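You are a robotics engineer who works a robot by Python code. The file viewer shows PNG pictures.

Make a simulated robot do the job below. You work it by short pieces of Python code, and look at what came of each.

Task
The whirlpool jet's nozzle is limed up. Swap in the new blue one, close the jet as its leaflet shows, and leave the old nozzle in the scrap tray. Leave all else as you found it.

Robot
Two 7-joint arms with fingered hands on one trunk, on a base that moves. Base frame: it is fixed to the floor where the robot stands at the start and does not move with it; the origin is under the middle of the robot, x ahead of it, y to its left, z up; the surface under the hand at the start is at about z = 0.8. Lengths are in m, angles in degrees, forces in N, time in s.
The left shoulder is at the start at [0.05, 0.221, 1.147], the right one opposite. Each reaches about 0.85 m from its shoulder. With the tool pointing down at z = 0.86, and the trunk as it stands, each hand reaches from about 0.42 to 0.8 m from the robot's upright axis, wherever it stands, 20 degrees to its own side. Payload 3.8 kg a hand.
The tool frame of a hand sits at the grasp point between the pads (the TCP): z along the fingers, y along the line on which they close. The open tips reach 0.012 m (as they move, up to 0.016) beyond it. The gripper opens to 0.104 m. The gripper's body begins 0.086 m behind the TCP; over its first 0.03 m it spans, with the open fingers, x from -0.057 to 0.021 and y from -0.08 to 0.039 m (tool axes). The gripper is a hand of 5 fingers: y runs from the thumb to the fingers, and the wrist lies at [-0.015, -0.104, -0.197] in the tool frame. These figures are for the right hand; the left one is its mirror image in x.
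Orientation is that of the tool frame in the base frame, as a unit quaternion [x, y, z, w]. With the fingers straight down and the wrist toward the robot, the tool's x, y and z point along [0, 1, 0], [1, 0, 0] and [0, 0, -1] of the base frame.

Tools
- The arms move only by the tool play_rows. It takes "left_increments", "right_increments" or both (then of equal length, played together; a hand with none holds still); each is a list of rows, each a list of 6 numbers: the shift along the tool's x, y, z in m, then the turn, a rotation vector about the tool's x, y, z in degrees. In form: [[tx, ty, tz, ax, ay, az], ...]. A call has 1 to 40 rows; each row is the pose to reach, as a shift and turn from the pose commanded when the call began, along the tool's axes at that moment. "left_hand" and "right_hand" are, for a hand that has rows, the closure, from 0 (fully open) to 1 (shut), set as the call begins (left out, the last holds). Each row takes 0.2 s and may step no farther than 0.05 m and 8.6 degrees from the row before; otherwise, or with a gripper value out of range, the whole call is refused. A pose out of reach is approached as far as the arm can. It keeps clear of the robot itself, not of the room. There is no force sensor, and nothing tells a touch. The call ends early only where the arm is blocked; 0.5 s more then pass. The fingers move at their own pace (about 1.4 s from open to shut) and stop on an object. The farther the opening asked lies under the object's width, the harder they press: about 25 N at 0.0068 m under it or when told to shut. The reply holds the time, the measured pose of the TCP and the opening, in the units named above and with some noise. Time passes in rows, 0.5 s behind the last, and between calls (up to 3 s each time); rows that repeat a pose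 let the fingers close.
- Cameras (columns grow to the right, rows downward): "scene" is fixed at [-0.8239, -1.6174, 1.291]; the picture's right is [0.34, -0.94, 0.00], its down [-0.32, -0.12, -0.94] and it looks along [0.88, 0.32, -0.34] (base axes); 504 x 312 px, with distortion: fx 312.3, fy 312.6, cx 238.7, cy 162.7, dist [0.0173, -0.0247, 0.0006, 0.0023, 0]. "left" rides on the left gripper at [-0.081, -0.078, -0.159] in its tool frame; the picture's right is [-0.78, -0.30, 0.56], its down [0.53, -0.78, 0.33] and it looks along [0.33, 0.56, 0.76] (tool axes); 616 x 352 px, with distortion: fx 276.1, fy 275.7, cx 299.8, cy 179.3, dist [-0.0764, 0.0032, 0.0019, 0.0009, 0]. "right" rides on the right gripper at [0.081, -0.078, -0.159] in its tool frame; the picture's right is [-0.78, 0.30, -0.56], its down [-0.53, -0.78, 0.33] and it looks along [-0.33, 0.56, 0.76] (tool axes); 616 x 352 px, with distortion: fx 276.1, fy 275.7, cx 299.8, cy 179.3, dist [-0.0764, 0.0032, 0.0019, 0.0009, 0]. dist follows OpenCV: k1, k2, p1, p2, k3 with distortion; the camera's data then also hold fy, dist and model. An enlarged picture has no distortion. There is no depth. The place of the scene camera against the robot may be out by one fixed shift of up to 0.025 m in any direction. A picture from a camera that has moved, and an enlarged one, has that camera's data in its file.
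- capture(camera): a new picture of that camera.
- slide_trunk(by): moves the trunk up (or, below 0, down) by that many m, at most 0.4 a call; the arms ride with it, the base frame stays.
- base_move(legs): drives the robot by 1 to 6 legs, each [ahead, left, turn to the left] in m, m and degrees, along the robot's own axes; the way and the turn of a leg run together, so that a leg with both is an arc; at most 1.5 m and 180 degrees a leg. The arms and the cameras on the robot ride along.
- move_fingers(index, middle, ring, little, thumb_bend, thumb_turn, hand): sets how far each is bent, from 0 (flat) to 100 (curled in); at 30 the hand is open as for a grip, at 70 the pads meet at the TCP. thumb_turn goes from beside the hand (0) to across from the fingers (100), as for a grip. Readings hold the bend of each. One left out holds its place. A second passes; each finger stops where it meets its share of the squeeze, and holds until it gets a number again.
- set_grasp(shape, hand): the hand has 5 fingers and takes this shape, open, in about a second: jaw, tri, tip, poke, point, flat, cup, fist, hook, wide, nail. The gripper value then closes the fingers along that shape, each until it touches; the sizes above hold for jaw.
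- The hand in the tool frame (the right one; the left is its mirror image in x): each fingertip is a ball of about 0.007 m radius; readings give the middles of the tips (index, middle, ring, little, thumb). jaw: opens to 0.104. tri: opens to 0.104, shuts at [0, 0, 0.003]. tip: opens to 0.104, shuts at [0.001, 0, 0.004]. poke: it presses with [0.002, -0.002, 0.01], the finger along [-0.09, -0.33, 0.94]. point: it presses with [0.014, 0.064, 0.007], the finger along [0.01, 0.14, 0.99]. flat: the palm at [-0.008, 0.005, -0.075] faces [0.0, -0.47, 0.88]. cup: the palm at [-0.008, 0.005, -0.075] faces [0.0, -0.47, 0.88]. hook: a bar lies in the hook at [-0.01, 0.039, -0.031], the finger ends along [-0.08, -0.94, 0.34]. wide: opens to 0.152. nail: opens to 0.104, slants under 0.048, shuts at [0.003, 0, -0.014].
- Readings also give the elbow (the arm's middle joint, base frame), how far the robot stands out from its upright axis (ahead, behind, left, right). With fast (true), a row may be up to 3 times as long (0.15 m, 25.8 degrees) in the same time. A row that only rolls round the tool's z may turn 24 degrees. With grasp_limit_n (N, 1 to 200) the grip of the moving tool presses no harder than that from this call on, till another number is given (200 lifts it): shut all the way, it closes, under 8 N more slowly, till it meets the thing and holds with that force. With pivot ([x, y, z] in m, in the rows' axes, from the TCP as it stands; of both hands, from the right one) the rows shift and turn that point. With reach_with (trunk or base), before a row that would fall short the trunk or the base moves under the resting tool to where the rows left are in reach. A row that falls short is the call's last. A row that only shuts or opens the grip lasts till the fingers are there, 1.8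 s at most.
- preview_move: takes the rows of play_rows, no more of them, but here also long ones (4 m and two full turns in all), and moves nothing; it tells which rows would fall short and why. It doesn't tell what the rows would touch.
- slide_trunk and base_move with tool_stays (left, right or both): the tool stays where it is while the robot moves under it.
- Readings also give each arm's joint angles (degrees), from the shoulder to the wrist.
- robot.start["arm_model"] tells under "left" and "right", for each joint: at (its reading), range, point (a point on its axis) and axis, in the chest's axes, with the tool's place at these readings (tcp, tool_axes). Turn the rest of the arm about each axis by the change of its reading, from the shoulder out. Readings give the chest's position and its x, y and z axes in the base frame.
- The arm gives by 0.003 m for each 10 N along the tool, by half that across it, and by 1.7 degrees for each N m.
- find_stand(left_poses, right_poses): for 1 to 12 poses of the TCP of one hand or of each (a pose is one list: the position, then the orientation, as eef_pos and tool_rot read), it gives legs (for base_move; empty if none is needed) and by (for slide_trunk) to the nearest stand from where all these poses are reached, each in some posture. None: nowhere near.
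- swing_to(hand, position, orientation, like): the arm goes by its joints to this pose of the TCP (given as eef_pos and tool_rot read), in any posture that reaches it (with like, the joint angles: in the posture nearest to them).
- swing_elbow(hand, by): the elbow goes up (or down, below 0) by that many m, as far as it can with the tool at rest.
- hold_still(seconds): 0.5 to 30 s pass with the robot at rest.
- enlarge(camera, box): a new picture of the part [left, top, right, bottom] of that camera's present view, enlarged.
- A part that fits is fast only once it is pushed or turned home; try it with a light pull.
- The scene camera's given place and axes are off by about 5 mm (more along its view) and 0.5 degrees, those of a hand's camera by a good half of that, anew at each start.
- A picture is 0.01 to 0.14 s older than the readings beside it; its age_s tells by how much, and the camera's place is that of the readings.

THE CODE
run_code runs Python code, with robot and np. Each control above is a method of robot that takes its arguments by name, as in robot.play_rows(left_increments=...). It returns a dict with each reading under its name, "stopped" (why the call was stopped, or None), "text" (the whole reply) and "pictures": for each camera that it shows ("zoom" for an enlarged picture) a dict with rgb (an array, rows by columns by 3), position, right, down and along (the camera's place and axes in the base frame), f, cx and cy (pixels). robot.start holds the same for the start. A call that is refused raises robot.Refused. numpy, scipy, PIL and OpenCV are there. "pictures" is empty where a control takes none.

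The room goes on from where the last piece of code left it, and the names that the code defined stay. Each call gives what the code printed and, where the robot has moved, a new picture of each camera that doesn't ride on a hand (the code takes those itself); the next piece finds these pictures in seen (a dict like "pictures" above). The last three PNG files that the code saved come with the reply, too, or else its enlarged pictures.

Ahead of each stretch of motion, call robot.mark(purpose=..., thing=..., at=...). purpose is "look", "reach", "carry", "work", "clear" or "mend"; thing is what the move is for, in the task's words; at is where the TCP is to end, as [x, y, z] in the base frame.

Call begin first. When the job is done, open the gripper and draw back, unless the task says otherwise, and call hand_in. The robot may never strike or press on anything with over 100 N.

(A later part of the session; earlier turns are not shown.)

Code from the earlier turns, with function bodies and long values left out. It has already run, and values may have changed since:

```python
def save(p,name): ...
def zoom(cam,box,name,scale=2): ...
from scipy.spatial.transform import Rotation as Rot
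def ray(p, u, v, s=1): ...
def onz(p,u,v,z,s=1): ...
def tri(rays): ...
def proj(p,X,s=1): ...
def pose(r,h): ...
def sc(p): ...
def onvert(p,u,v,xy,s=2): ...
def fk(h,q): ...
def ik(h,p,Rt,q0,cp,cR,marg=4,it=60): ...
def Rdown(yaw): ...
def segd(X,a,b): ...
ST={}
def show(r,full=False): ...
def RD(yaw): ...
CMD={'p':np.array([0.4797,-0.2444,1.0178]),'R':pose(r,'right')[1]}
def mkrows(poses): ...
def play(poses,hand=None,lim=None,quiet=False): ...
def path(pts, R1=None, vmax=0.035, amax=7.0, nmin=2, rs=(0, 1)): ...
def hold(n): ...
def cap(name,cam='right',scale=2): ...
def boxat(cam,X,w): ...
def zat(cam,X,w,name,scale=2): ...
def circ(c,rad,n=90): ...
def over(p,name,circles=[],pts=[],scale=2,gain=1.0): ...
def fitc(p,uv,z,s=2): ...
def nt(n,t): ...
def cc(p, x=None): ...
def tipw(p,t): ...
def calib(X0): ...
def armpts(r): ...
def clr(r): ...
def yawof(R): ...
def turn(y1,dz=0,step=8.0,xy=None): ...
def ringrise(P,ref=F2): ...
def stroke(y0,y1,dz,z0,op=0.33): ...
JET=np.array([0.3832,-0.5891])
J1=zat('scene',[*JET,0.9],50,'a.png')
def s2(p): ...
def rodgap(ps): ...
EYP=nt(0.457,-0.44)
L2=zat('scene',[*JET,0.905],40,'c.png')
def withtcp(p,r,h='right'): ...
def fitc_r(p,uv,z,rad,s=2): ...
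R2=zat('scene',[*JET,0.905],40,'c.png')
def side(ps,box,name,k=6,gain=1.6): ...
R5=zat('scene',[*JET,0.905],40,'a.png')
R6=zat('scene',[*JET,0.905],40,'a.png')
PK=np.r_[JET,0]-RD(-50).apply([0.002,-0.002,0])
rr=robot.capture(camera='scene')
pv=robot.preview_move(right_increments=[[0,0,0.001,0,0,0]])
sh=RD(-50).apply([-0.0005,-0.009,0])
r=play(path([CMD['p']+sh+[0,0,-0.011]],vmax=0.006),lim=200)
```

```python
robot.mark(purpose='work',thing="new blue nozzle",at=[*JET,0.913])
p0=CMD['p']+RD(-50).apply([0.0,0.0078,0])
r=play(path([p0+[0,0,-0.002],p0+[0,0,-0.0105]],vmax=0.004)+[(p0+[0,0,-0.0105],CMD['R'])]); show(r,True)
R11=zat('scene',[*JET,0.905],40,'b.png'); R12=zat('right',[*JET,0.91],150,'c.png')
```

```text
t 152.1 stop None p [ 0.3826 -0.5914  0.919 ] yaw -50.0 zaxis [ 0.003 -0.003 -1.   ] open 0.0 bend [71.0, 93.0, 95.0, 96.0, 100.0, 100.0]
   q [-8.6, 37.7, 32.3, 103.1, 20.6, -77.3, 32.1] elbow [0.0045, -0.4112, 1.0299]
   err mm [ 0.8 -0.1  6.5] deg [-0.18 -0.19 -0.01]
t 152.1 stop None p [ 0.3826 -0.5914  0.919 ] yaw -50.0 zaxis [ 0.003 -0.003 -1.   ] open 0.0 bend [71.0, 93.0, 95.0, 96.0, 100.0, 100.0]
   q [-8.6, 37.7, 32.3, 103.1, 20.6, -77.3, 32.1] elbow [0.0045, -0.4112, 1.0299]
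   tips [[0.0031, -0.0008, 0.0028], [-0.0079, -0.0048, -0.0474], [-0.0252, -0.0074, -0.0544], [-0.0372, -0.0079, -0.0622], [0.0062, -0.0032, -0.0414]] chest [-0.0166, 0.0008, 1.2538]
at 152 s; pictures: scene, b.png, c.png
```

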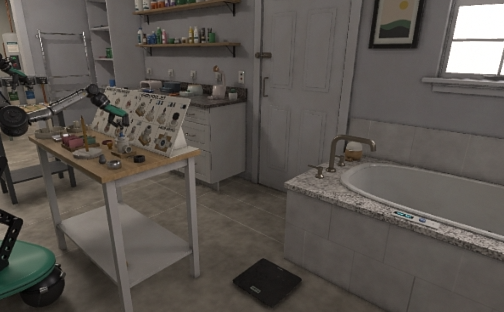

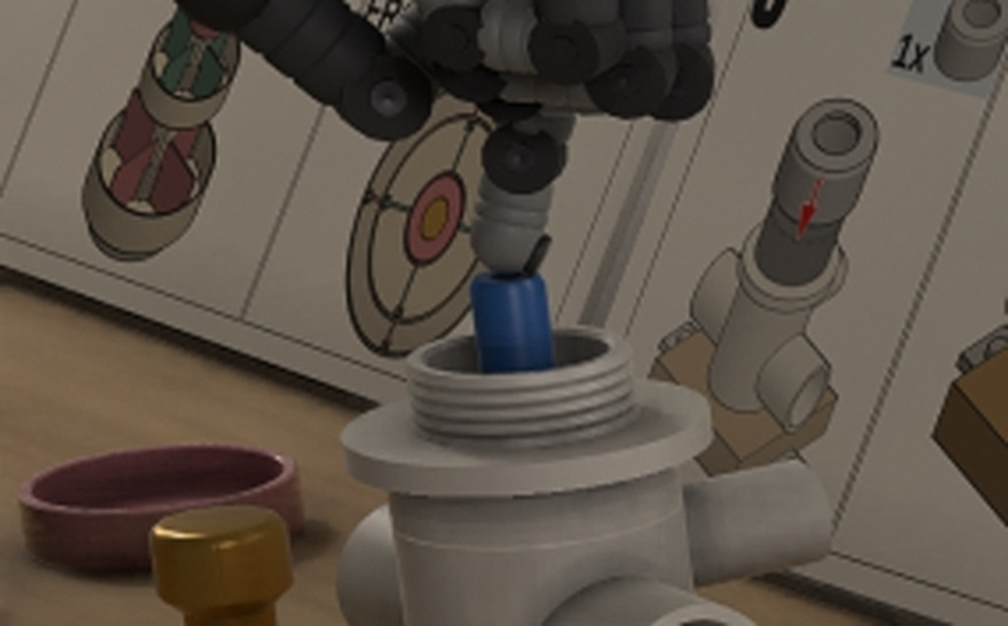

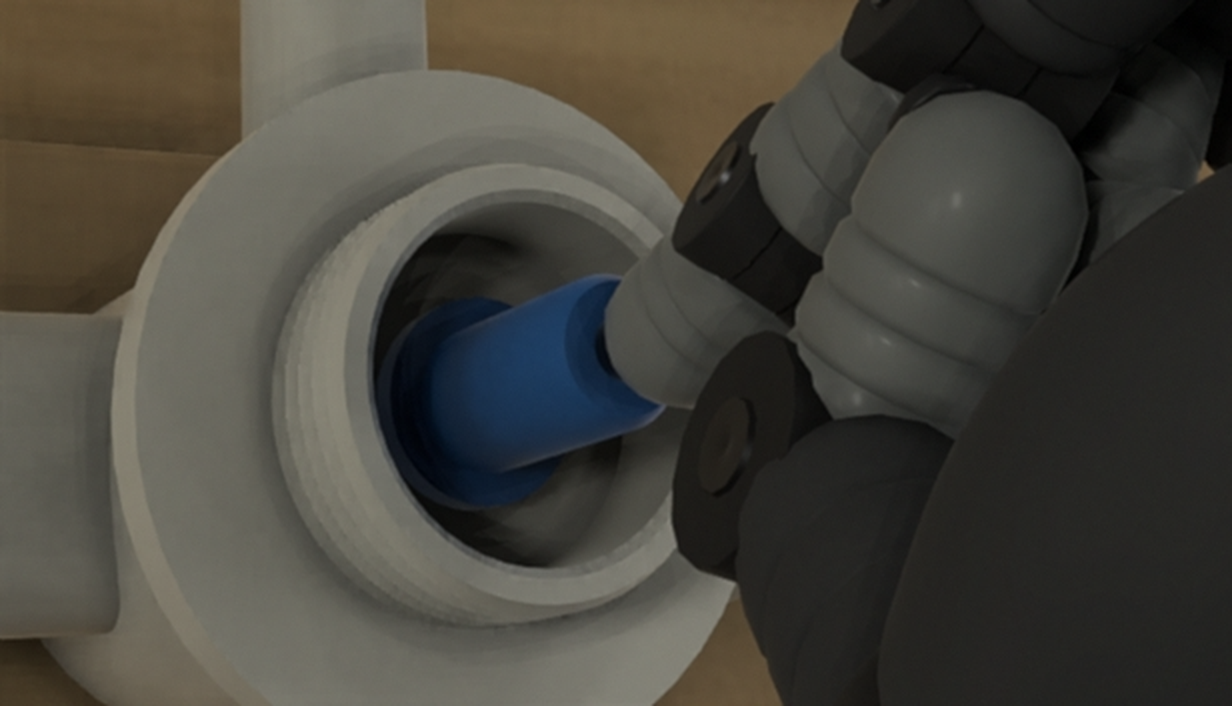

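```python
robot.mark(purpose='reach',thing="whirlpool jet's eyeball",at=[*EYP,0.834])
p0=CMD['p'].copy()
ps=path([p0+[0,0,0.02],(*(0.5*JET+0.5*EYP),0.94),(*EYP,0.90),(*EYP,0.875)],RD(-20),vmax=0.03,rs=(0.15,0.85))
print(rodgap(ps))
r=play(ps)
r=robot.set_grasp(shape='tri',hand='right'); show(r,True)
S1=zat('right',[*EYP,0.83],170,'a.png'); S2=zat('scene',[*JET,0.905],40,'b.png')
side([L2,R2,S2],[215,110,300,200],'b.png',k=5)
```

```text
{'cam': np.float64(0.08), 'wrist': np.float64(0.099), 'thumb': np.float64(0.113), 'fing': np.float64(0.151), 'fore': np.float64(0.117), 'elbow': np.float64(0.245)}
t 154.9 stop None p [ 0.2435 -0.5862  0.8739] yaw -20.4 zaxis [-0.001  0.004 -1.   ] open 0.0 bend [71.0, 93.0, 95.0, 96.0, 100.0, 100.0]
   q [-33.6, 23.8, 54.6, 110.1, 52.7, -64.7, -15.8] elbow [-0.1157, -0.3605, 1.0365]
   err mm [-1.3 -0.9 -1.1] deg [ 0.25  0.04 -0.36]
t 155.8 stop None p [ 0.2435 -0.5861  0.8741] yaw -20.4 zaxis [-0.001  0.004 -1.   ] open 0.0959 bend [32.0, 34.0, 95.0, 96.0, 34.0, 98.0]
   q [-33.6, 23.8, 54.6, 110.2, 52.7, -64.7, -15.7] elbow [-0.1157, -0.3605, 1.0365]
   tips [[0.0074, 0.0561, 0.0038], [-0.0093, 0.0543, 0.0053], [-0.0252, -0.0074, -0.0544], [-0.0359, -0.0084, -0.0618], [0.0015, -0.0568, 0.0013]] chest [-0.0153, -0.0001, 1.2536]
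at 156 s; pictures: scene, a.png, b.png
```

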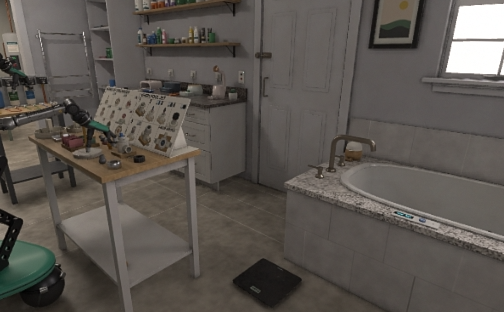

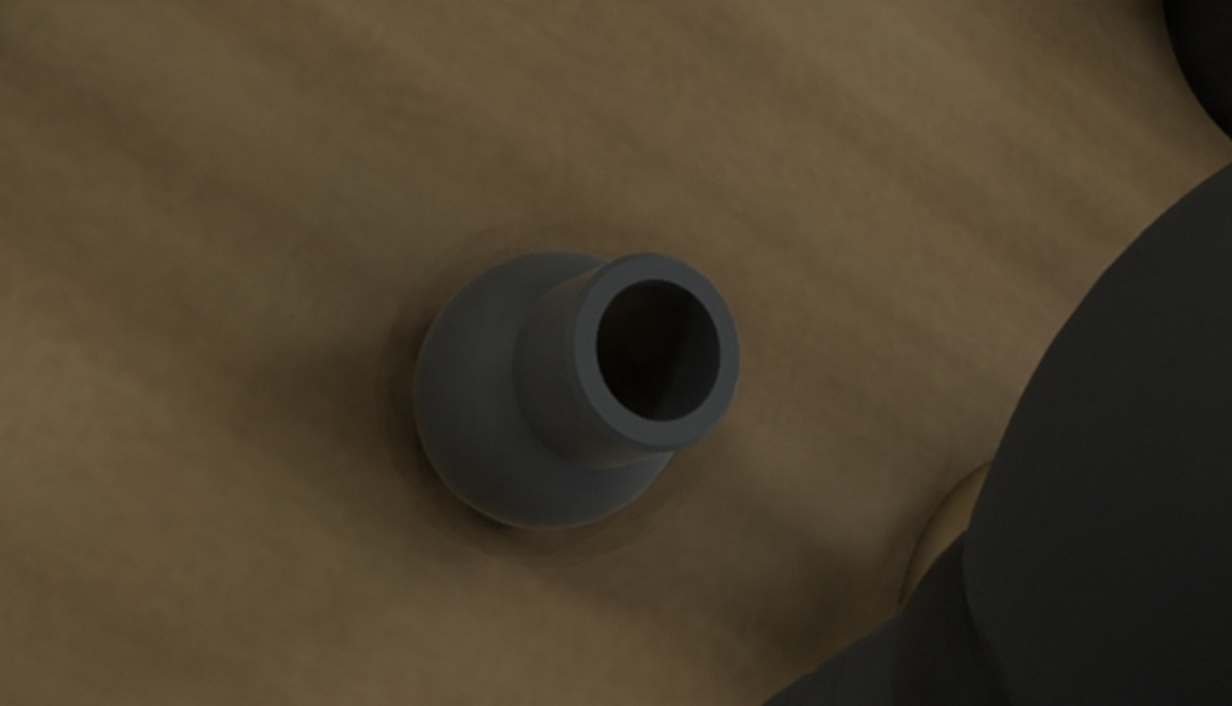

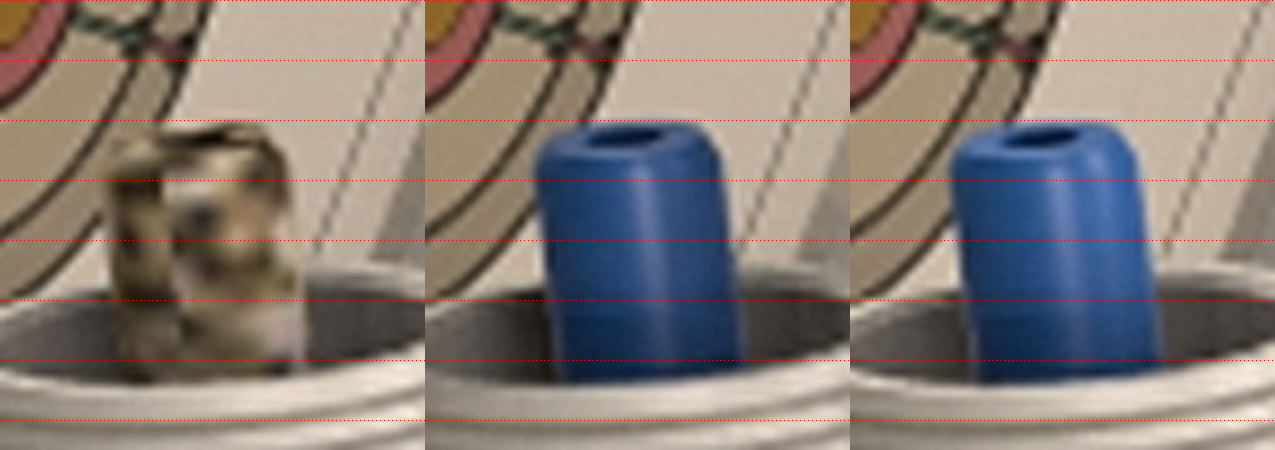

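```python
X=onz(cc(S1),658,350,0.8383,2); print(X,fitc(cc(S1),[(597,346),(654,279),(720,355),(662,421)],0.8383))
tg=X[:2]-RD(-20).apply([0.0008,-0.0015,0])[:2]; print(tg)
r=play(path([(*(tg+[0.0004,0.0004]),0.855),(*(tg+[0.0004,0.0004]),0.8338)],vmax=0.012),hand=0.58)
r=play(hold(1),hand=1.0,lim=9); show(r,True)
S3=zat('right',[*EYP,0.83],170,'a.png')
robot.mark(purpose='carry',thing="whirlpool jet's eyeball",at=[*JET,0.9135])
p0=CMD['p'].copy(); E=JET-RD(-50).apply([0.0008,-0.0015,0])[:2]
ps=path([p0+[0,0,0.05],(*(0.65*p0[:2]+0.35*E),0.955),(*E,0.96),(*E,0.9485)],RD(-50),vmax=0.028,rs=(0.3,0.9))
print(rodgap(ps))
r=play(ps); show(r,True)
S4=zat('right',[*JET,0.915],160,'b.png'); S5=zat('scene',[*JET,0.92],40,'c.png')
```

```text
[ 0.2429 -0.5841  0.8383] (array([ 0.243 , -0.5843]), np.float64(0.007677831010345962), np.float64(5.0215244116501474e-05))
[ 0.244  -0.5853]
t 157.6 stop None p [ 0.2436 -0.5853  0.8349] yaw -20.4 zaxis [-0.001  0.004 -1.   ] open 0.0431 bend [54.0, 54.0, 95.0, 96.0, 54.0, 100.0]
   q [-32.4, 22.1, 51.0, 105.4, 51.5, -59.5, -18.9] elbow [-0.1101, -0.3519, 1.0251]
   err mm [-0.8 -0.4  1.1] deg [ 0.25  0.04 -0.36]
t 159.2 stop None p [ 0.2435 -0.5854  0.8354] yaw -20.4 zaxis [ 0.     0.003 -1.   ] open 0.0099 bend [63.0, 65.0, 96.0, 97.0, 66.0, 100.0]
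   q [-32.4, 22.1, 51.0, 105.4, 51.5, -59.5, -18.9] elbow [-0.1124, -0.35, 1.0265]
   err mm [-0.9 -0.5  1.6] deg [ 0.16 -0.03 -0.36]
t 159.2 stop None p [ 0.2435 -0.5854  0.8354] yaw -20.4 zaxis [ 0.     0.003 -1.   ] open 0.0099 bend [63.0, 65.0, 96.0, 97.0, 66.0, 100.0]
   q [-32.4, 22.1, 51.0, 105.4, 51.5, -59.5, -18.9] elbow [-0.1124, -0.35, 1.0265]
   tips [[0.0095, 0.0134, 0.0054], [-0.0086, 0.0127, 0.0043], [-0.025, -0.0071, -0.0562], [-0.0366, -0.0085, -0.063], [-0.0002, -0.0161, 0.0041]] chest [-0.0153, 0.0, 1.2536]
{'cam': np.float64(0.095), 'wrist': np.float64(0.112), 'thumb': np.float64(0.112), 'fing': np.float64(0.151), 'fore': np.float64(0.136), 'elbow': np.float64(0.249)}
t 162.5 stop None p [ 0.3838 -0.5893  0.9498] yaw -50.0 zaxis [-0.001  0.002 -1.   ] open 0.0112 bend [63.0, 66.0, 100.0, 100.0, 66.0, 100.0]
   q [-10.0, 42.6, 32.7, 105.4, 24.5, -80.7, 35.2] elbow [0.0033, -0.4305, 1.048]
   err mm [0.2 1.5 1.3] deg [ 0.11  0.04 -0.01]
t 162.5 stop None p [ 0.3838 -0.5893  0.9498] yaw -50.0 zaxis [-0.001  0.002 -1.   ] open 0.0112 bend [63.0, 66.0, 100.0, 100.0, 66.0, 100.0]
   q [-10.0, 42.6, 32.7, 105.4, 24.5, -80.7, 35.2] elbow [0.0033, -0.4305, 1.048]
   tips [[0.0095, 0.0134, 0.0054], [-0.0095, 0.0127, 0.0033], [-0.0248, -0.0032, -0.0661], [-0.0377, -0.0064, -0.07], [-0.0002, -0.0148, 0.003]] chest [-0.0166, -0.0005, 1.2539]
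at 163 s; pictures: scene, a.png, b.png, c.png
```

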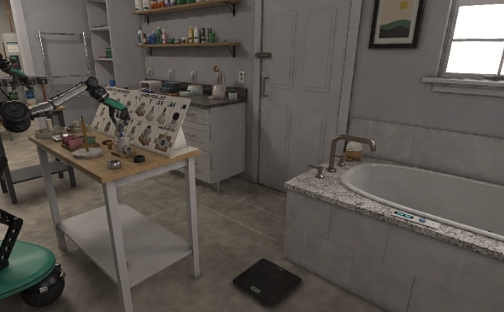

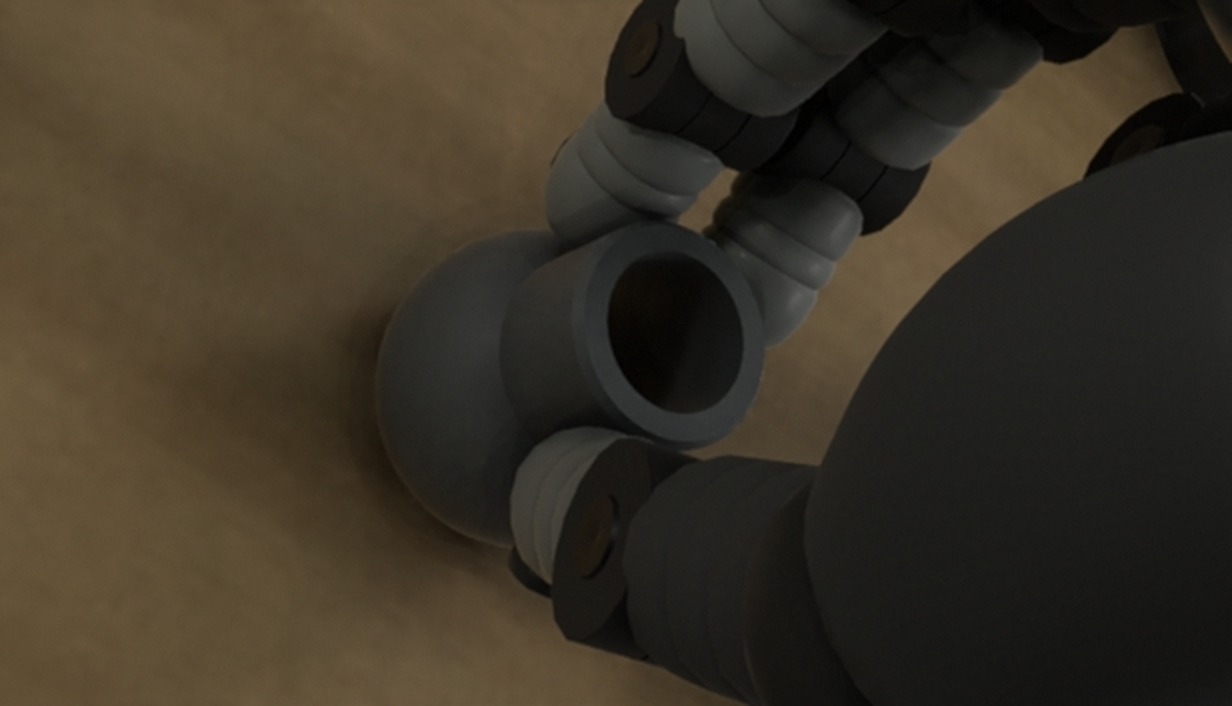

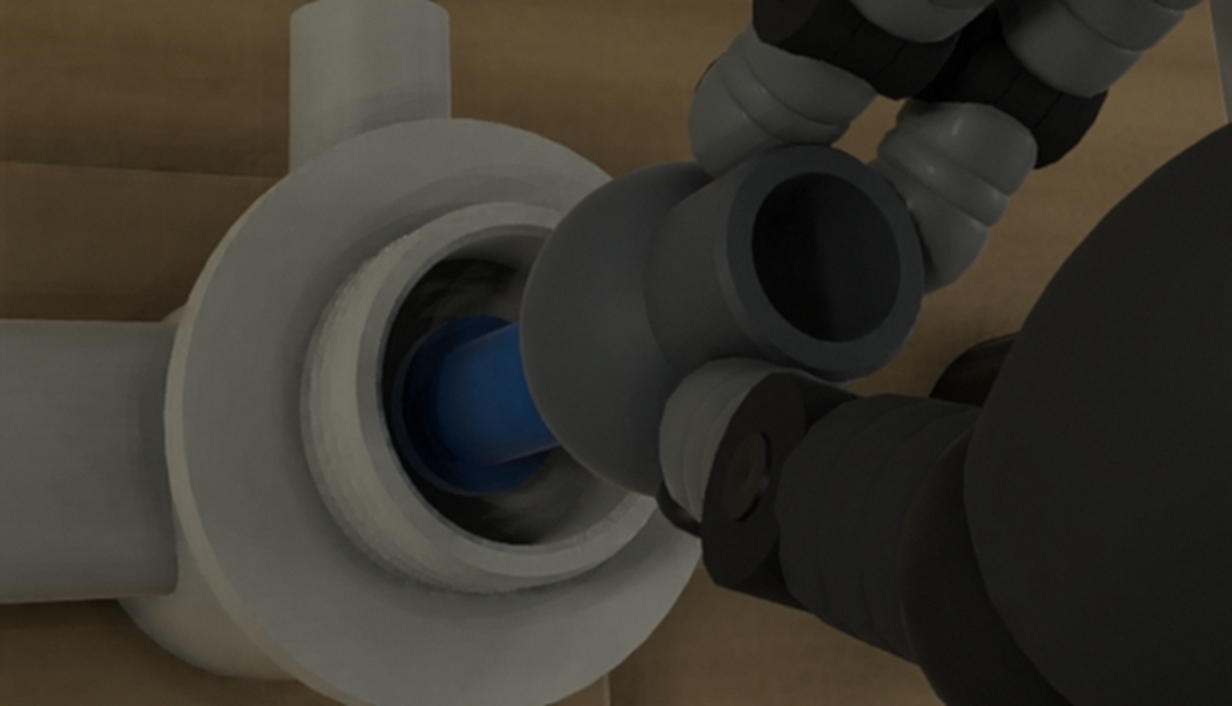

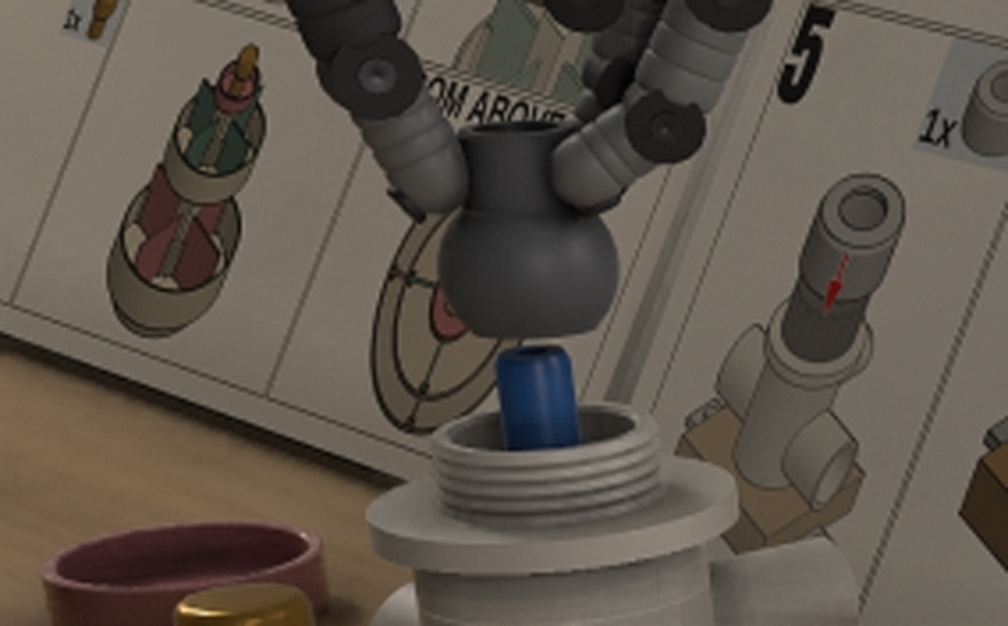

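```python
def cone_center(p,uv):
    D=np.array([ray(p,u,v,2)[1] for u,v in uv]); a=np.linalg.lstsq(D,np.ones(len(D)),rcond=None)[0]; ca=1/np.linalg.norm(a); return np.array(p['position']),a*ca,np.sqrt(1-ca**2)
def analyse(Ph,Ps,hole,ball,stop,sball,ssock,rim):
    c=cc(Ph); s_=s2(Ps)
    rc=fitc(c,rim,0.892)[0]; off=np.r_[JET-rc,0]; c['position']=c['position']+off
    o,d,sn=cone_center(c,ball)
    B,e=tri([(o,d),ray(s_,*sball,2)]); Tp,e2=tri([ray(c,*hole,2),ray(s_,*stop,2)])
    ax=(Tp-B)/np.linalg.norm(Tp-B)
    print('rim',rc,'ball',B,e,'rad',sn*np.linalg.norm(B-o),'top',Tp,e2,'axis',ax,'bottom',B-ax*0.0115,'sock',onvert(s_,*ssock,JET))
    return B,Tp
B,Tp=analyse(S4,S5,(826,256),[(522,325),(545,243),(600,188),(680,162),(540,405),(590,467),(650,495)],(516,129),(529,266),(546,428),[(382,385),(420,275),(505,236),(420,490),(520,545),(600,520)])
print(onvert(s2(S5),516,129,JET),onvert(s2(S5),529,266,JET))
```

```text
rim [ 0.3835 -0.5886] ball [ 0.383  -0.5905  0.9251] [np.float64(0.00013374224895754724), np.float64(0.00013374224895763221)] rad 0.016226133806456204 top [ 0.3848 -0.59    0.9515] [np.float64(6.397913841079986e-05), np.float64(6.397913841084915e-05)] axis [0.0702 0.0183 0.9974] bottom [ 0.3822 -0.5907  0.9136] sock [ 0.3832 -0.5891  0.8925]
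[ 0.3843 -0.5904  0.9517] [ 0.3837 -0.5897  0.9248]
at 163 s; pictures: none, as the robot has not moved
```

```python
ax=(Tp-B)/np.linalg.norm(Tp-B); rv=np.cross(ax,[0,0,1]); dR=Rot.from_rotvec(rv*0.9)
bot=B-ax*0.0115; pm=pose(ST['r'],'right')[0]
pnew=bot+dR.apply(pm-bot)+np.r_[JET-bot[:2],0]; dp=pnew-pm; print(dp)
p1=CMD['p']+dp; R1_=dR*CMD['R']
ps=[(CMD['p']+dp*0.5+[0,0,-0.0005],Rot.from_rotvec(rv*0.45)*CMD['R']),(p1+[0,0,-0.002],R1_)]+[(p1+[0,0,-z],R1_) for z in (0.004,0.007,0.010,0.014)]
r=play(ps); show(r,True)
S6=zat('right',[*JET,0.915],160,'b.png'); S7=zat('scene',[*JET,0.92],40,'c.png')
```

```text
[-0.0013  0.001   0.    ]
t 164.1 stop None p [ 0.3811 -0.5899  0.935 ] yaw -50.1 zaxis [ 0.063  0.014 -0.998] open 0.0102 bend [63.0, 66.0, 100.0, 100.0, 66.0, 100.0]
   q [-12.1, 39.1, 34.6, 106.0, 24.3, -75.8, 34.8] elbow [-0.0083, -0.4176, 1.0398]
   err mm [-1.2 -0.1  0.5] deg [-0.12  0.01 -0.09]
t 164.1 stop None p [ 0.3811 -0.5899  0.935 ] yaw -50.1 zaxis [ 0.063  0.014 -0.998] open 0.0102 bend [63.0, 66.0, 100.0, 100.0, 66.0, 100.0]
   q [-12.1, 39.1, 34.6, 106.0, 24.3, -75.8, 34.8] elbow [-0.0083, -0.4176, 1.0398]
   tips [[0.0095, 0.0134, 0.0054], [-0.0095, 0.0127, 0.0033], [-0.0248, -0.0032, -0.0661], [-0.0377, -0.0064, -0.07], [-0.0002, -0.0148, 0.003]] chest [-0.0166, -0.0005, 1.2539]
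at 164 s; pictures: scene, b.png, c.png
```

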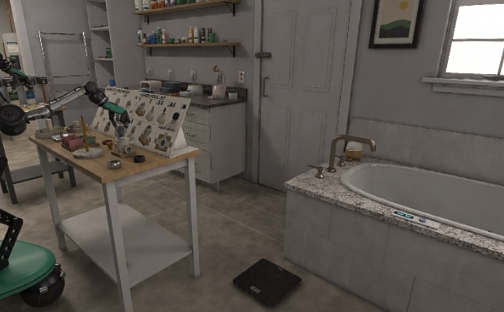

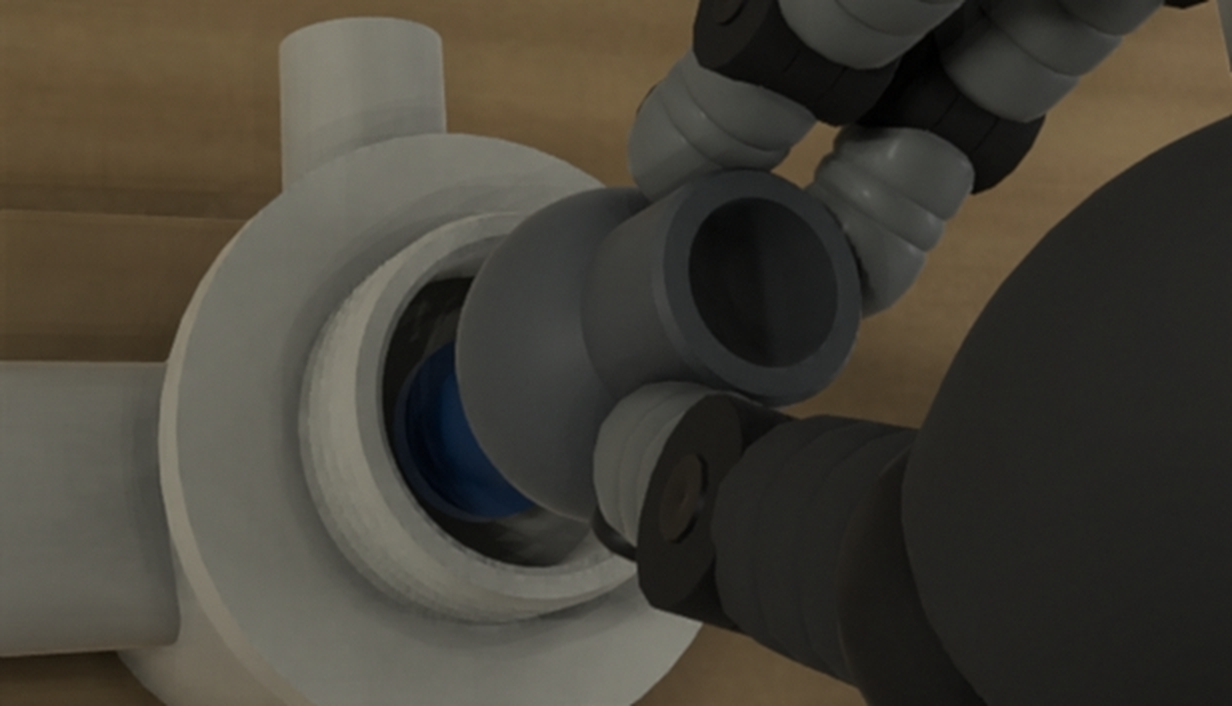

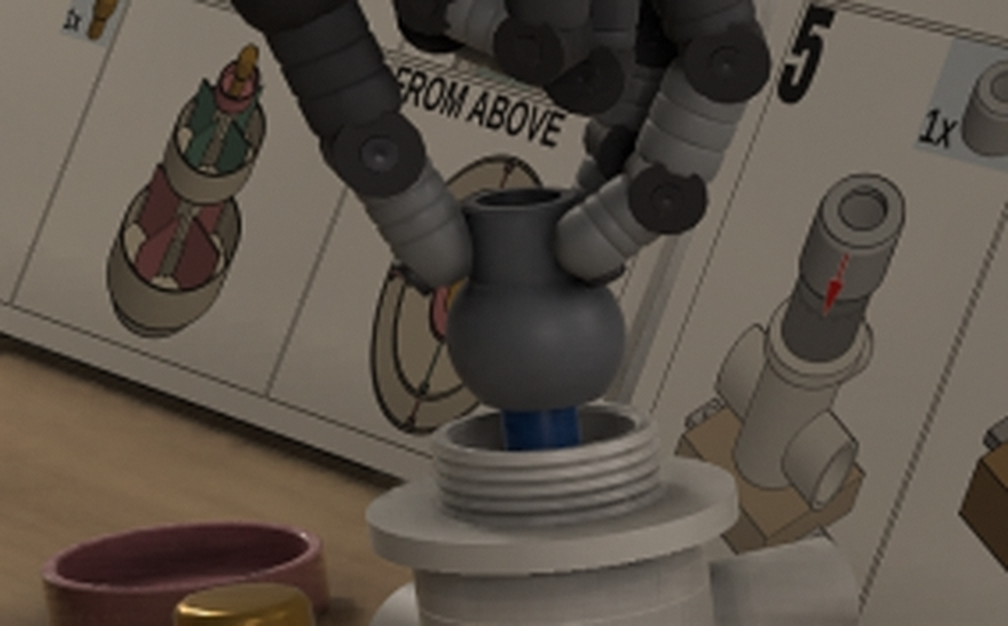

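```python
zt=onvert(s2(S7),520,199,JET); print(zt,onvert(s2(S7),536,338,JET))
r=play(path([CMD['p']+[0.0004,0.0002,0.9183-zt[2]-0.002]],vmax=0.005)); show(r,True)
S8=zat('right',[*JET,0.9],170,'b.png'); S9=zat('scene',[*JET,0.9],50,'c.png')
side([J1,S9],[200,90,320,200],'a.png',k=5)
```

```text
[ 0.3837 -0.5897  0.938 ] [ 0.3834 -0.5893  0.9105]
t 165.7 stop None p [ 0.3819 -0.5894  0.9148] yaw -50.1 zaxis [ 0.064  0.012 -0.998] open 0.0102 bend [63.0, 66.0, 100.0, 100.0, 66.0, 100.0]
   q [-12.4, 37.7, 33.2, 104.2, 22.8, -72.7, 34.8] elbow [-0.0107, -0.4125, 1.0352]
   err mm [-0.8  0.2  1.9] deg [-0.23 -0.02 -0.09]
t 165.7 stop None p [ 0.3819 -0.5894  0.9148] yaw -50.1 zaxis [ 0.064  0.012 -0.998] open 0.0102 bend [63.0, 66.0, 100.0, 100.0, 66.0, 100.0]
   q [-12.4, 37.7, 33.2, 104.2, 22.8, -72.7, 34.8] elbow [-0.0107, -0.4125, 1.0352]
   tips [[0.0095, 0.0134, 0.0054], [-0.0091, 0.0115, 0.0041], [-0.0248, -0.0032, -0.0661], [-0.0377, -0.0064, -0.07], [0.0001, -0.0155, 0.0038]] chest [-0.0163, 0.0021, 1.2542]
at 166 s; pictures: scene, b.png, c.png, a.png
```

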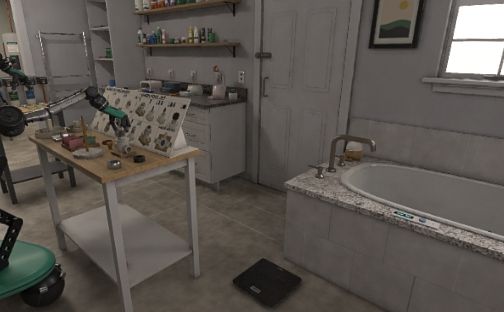

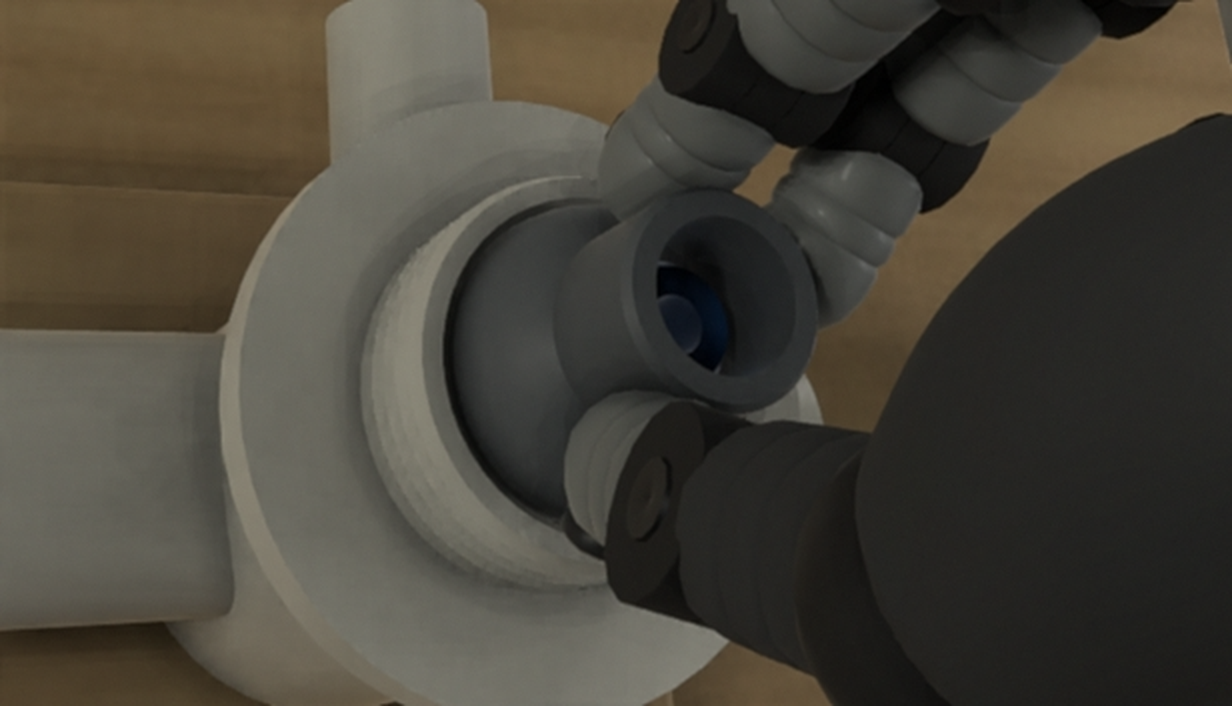

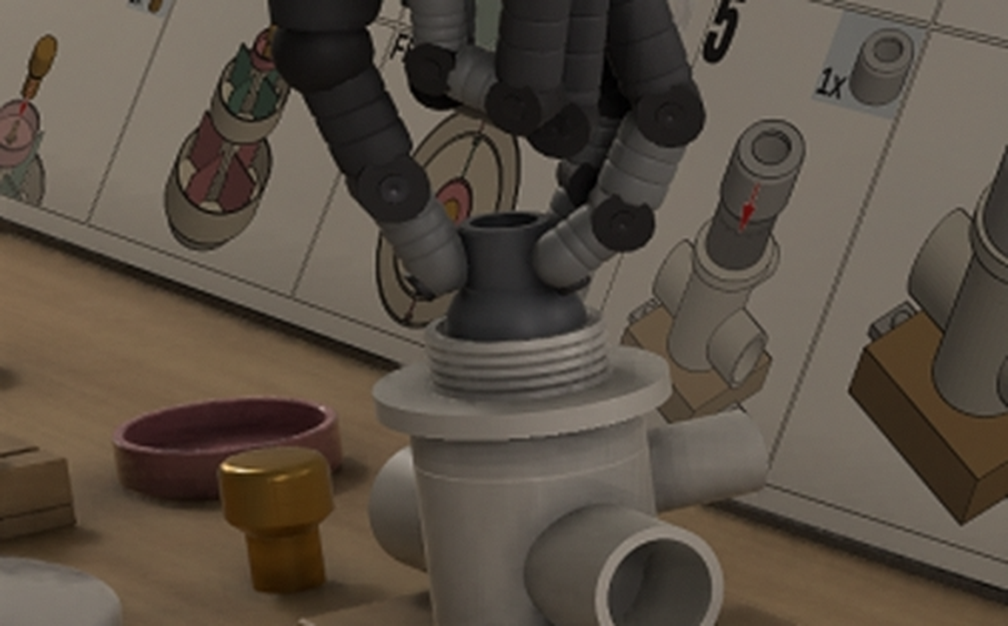

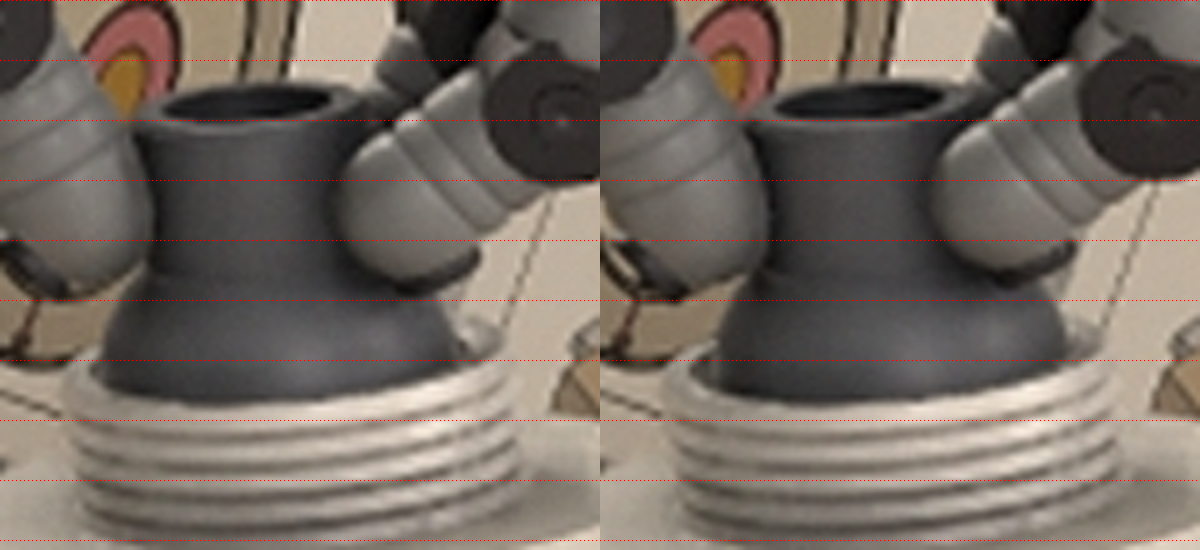

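```python
robot.mark(purpose='clear',thing="whirlpool jet's eyeball",at=[*JET,0.945])
r=play(hold(1),hand=0.55,quiet=True)
robot.mark(purpose='reach',thing="whirlpool jet's black ring",at=[0.3244,-0.7247,0.8158])
RG=np.array([0.3244,-0.7247]); p0=CMD['p'].copy()
r=play(path([p0+[0,0,0.025],(*(0.6*JET+0.4*RG),0.94),(*RG,0.88),(*RG,0.85)],RD(-30),vmax=0.03,rs=(0.15,0.85)),hand=0.3)
T1=zat('right',[*RG,0.82],200,'a.png'); T2=zat('scene',[*JET,0.9],50,'b.png')
```

```text
t 170.3 stop None p [ 0.3244 -0.725   0.8518] yaw -30.2 zaxis [-0.002  0.003 -1.   ] open 0.0702 bend [42.0, 42.0, 95.0, 96.0, 44.0, 99.0]
   q [-10.4, 46.1, 40.9, 68.1, 52.7, -55.2, -16.5] elbow [0.0051, -0.4454, 1.0652]
   err mm [ 0.  -0.3  1.8] deg [ 0.2   0.11 -0.16]
at 170 s; pictures: scene, a.png, b.png
```

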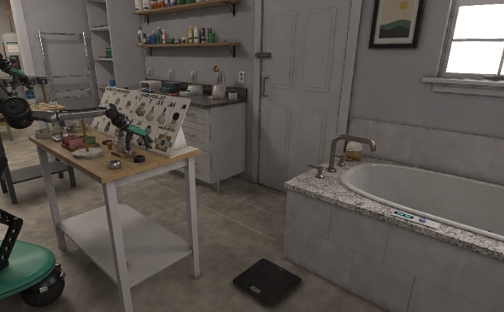

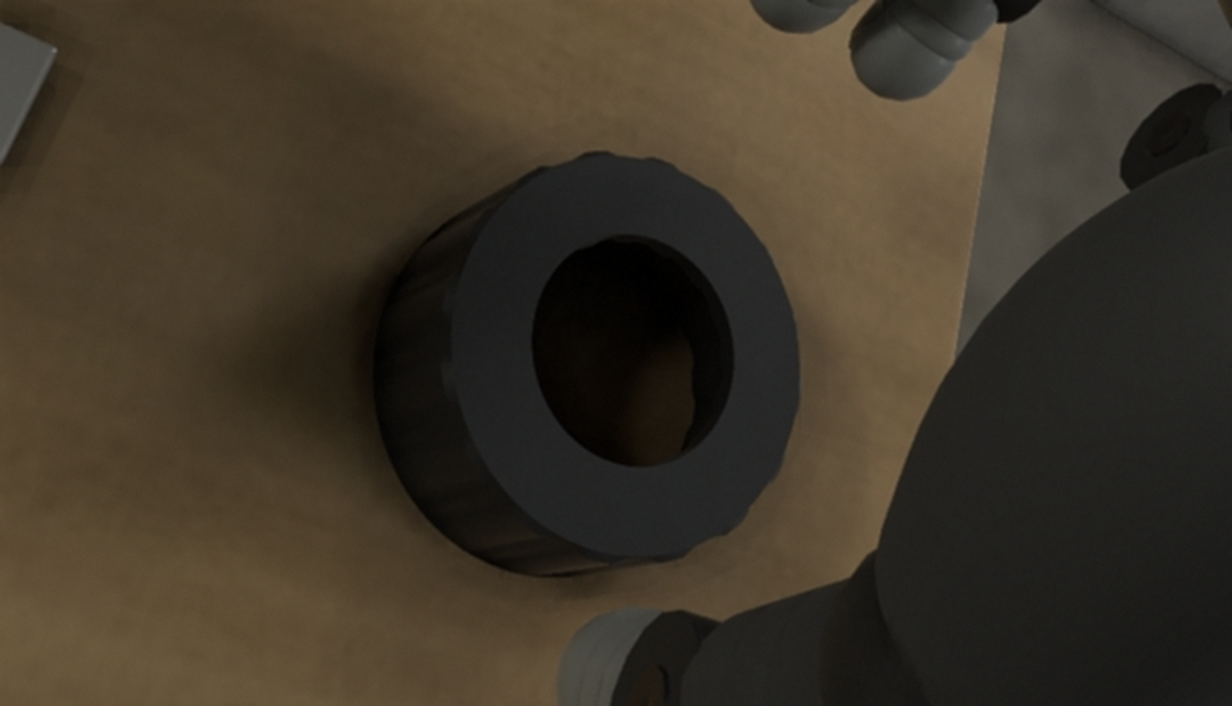

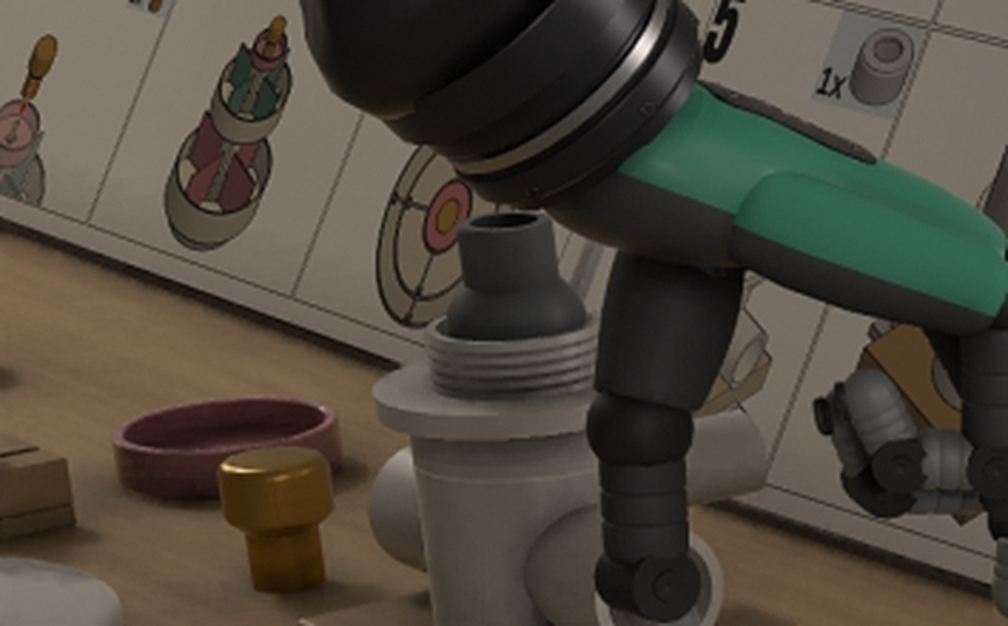

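```python
c=fitc(cc(T1),[(532,340),(622,235),(734,360),(643,466)],0.8225); print(c)
tg=c[0]
r=play(path([(*tg,0.835),(*tg,0.8148)],vmax=0.012))
r=play(hold(1),hand=1.0,lim=20); show(r,True)
T3=zat('right',[*RG,0.82],200,'a.png')
robot.mark(purpose='carry',thing="whirlpool jet's black ring",at=[*JET,0.905])
p0=CMD['p'].copy()
ps=path([p0+[0,0,0.06],(*(0.6*p0[:2]+0.4*JET),0.948),(*JET,0.952),(*JET,0.938)],RD(60),vmax=0.028,amax=8,rs=(0.12,0.92))
print(len(ps),rodgap(ps))
r=play(ps); show(r,True)
T4=zat('right',[*JET,0.92],200,'b.png'); T5=zat('scene',[*JET,0.9],50,'c.png')
```

```text
(array([ 0.3234, -0.724 ]), np.float64(0.014415959755715826), np.float64(3.635323410225086e-05))
t 171.6 stop None p [ 0.3226 -0.7245  0.8159] yaw -30.3 zaxis [-0.002  0.003 -1.   ] open 0.0702 bend [42.0, 42.0, 95.0, 96.0, 44.0, 99.0]
   q [-8.0, 44.5, 38.2, 63.2, 52.9, -50.9, -19.7] elbow [0.0124, -0.4392, 1.0561]
   err mm [-0.8 -0.5  1.1] deg [ 0.2   0.11 -0.25]
t 173.6 stop None p [ 0.3227 -0.7246  0.8161] yaw -30.3 zaxis [-0.002  0.003 -1.   ] open 0.0426 bend [53.0, 54.0, 99.0, 100.0, 55.0, 100.0]
   q [-8.1, 44.5, 38.2, 63.2, 52.9, -50.9, -19.7] elbow [0.0124, -0.4392, 1.0561]
   err mm [-0.7 -0.6  1.3] deg [ 0.2   0.11 -0.25]
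t 173.6 stop None p [ 0.3227 -0.7246  0.8161] yaw -30.3 zaxis [-0.002  0.003 -1.   ] open 0.0426 bend [53.0, 54.0, 99.0, 100.0, 55.0, 100.0]
   q [-8.1, 44.5, 38.2, 63.2, 52.9, -50.9, -19.7] elbow [0.0124, -0.4392, 1.0561]
   tips [[0.0093, 0.0291, 0.0044], [-0.009, 0.0281, 0.0025], [-0.0257, -0.0073, -0.0622], [-0.0358, -0.0076, -0.0679], [0.0005, -0.0303, 0.0025]] chest [-0.0168, -0.0004, 1.255]
19 {'cam': np.float64(0.157), 'wrist': np.float64(0.156), 'thumb': np.float64(0.194), 'fing': np.float64(0.129), 'fore': np.float64(0.199), 'elbow': np.float64(0.201)}
t 178.0 stop None p [ 0.3828 -0.5879  0.9382] yaw 59.7 zaxis [ 0.003  0.003 -1.   ] open 0.0414 bend [53.0, 53.0, 100.0, 100.0, 58.0, 100.0]
   q [18.3, 60.4, 11.9, 55.6, 87.6, -97.1, -91.0] elbow [0.0893, -0.48, 1.1243]
   err mm [-0.4  1.2  0.2] deg [ 0.19 -0.17 -0.27]
t 178.0 stop None p [ 0.3828 -0.5879  0.9382] yaw 59.7 zaxis [ 0.003  0.003 -1.   ] open 0.0414 bend [53.0, 53.0, 100.0, 100.0, 58.0, 100.0]
   q [18.3, 60.4, 11.9, 55.6, 87.6, -97.1, -91.0] elbow [0.0893, -0.48, 1.1243]
   tips [[0.0093, 0.0291, 0.0044], [-0.0095, 0.0286, 0.0039], [-0.0254, -0.0043, -0.0651], [-0.0369, -0.0062, -0.0711], [-0.001, -0.0296, 0.0032]] chest [-0.0156, -0.0012, 1.2524]
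at 178 s; pictures: scene, a.png, b.png, c.png
```

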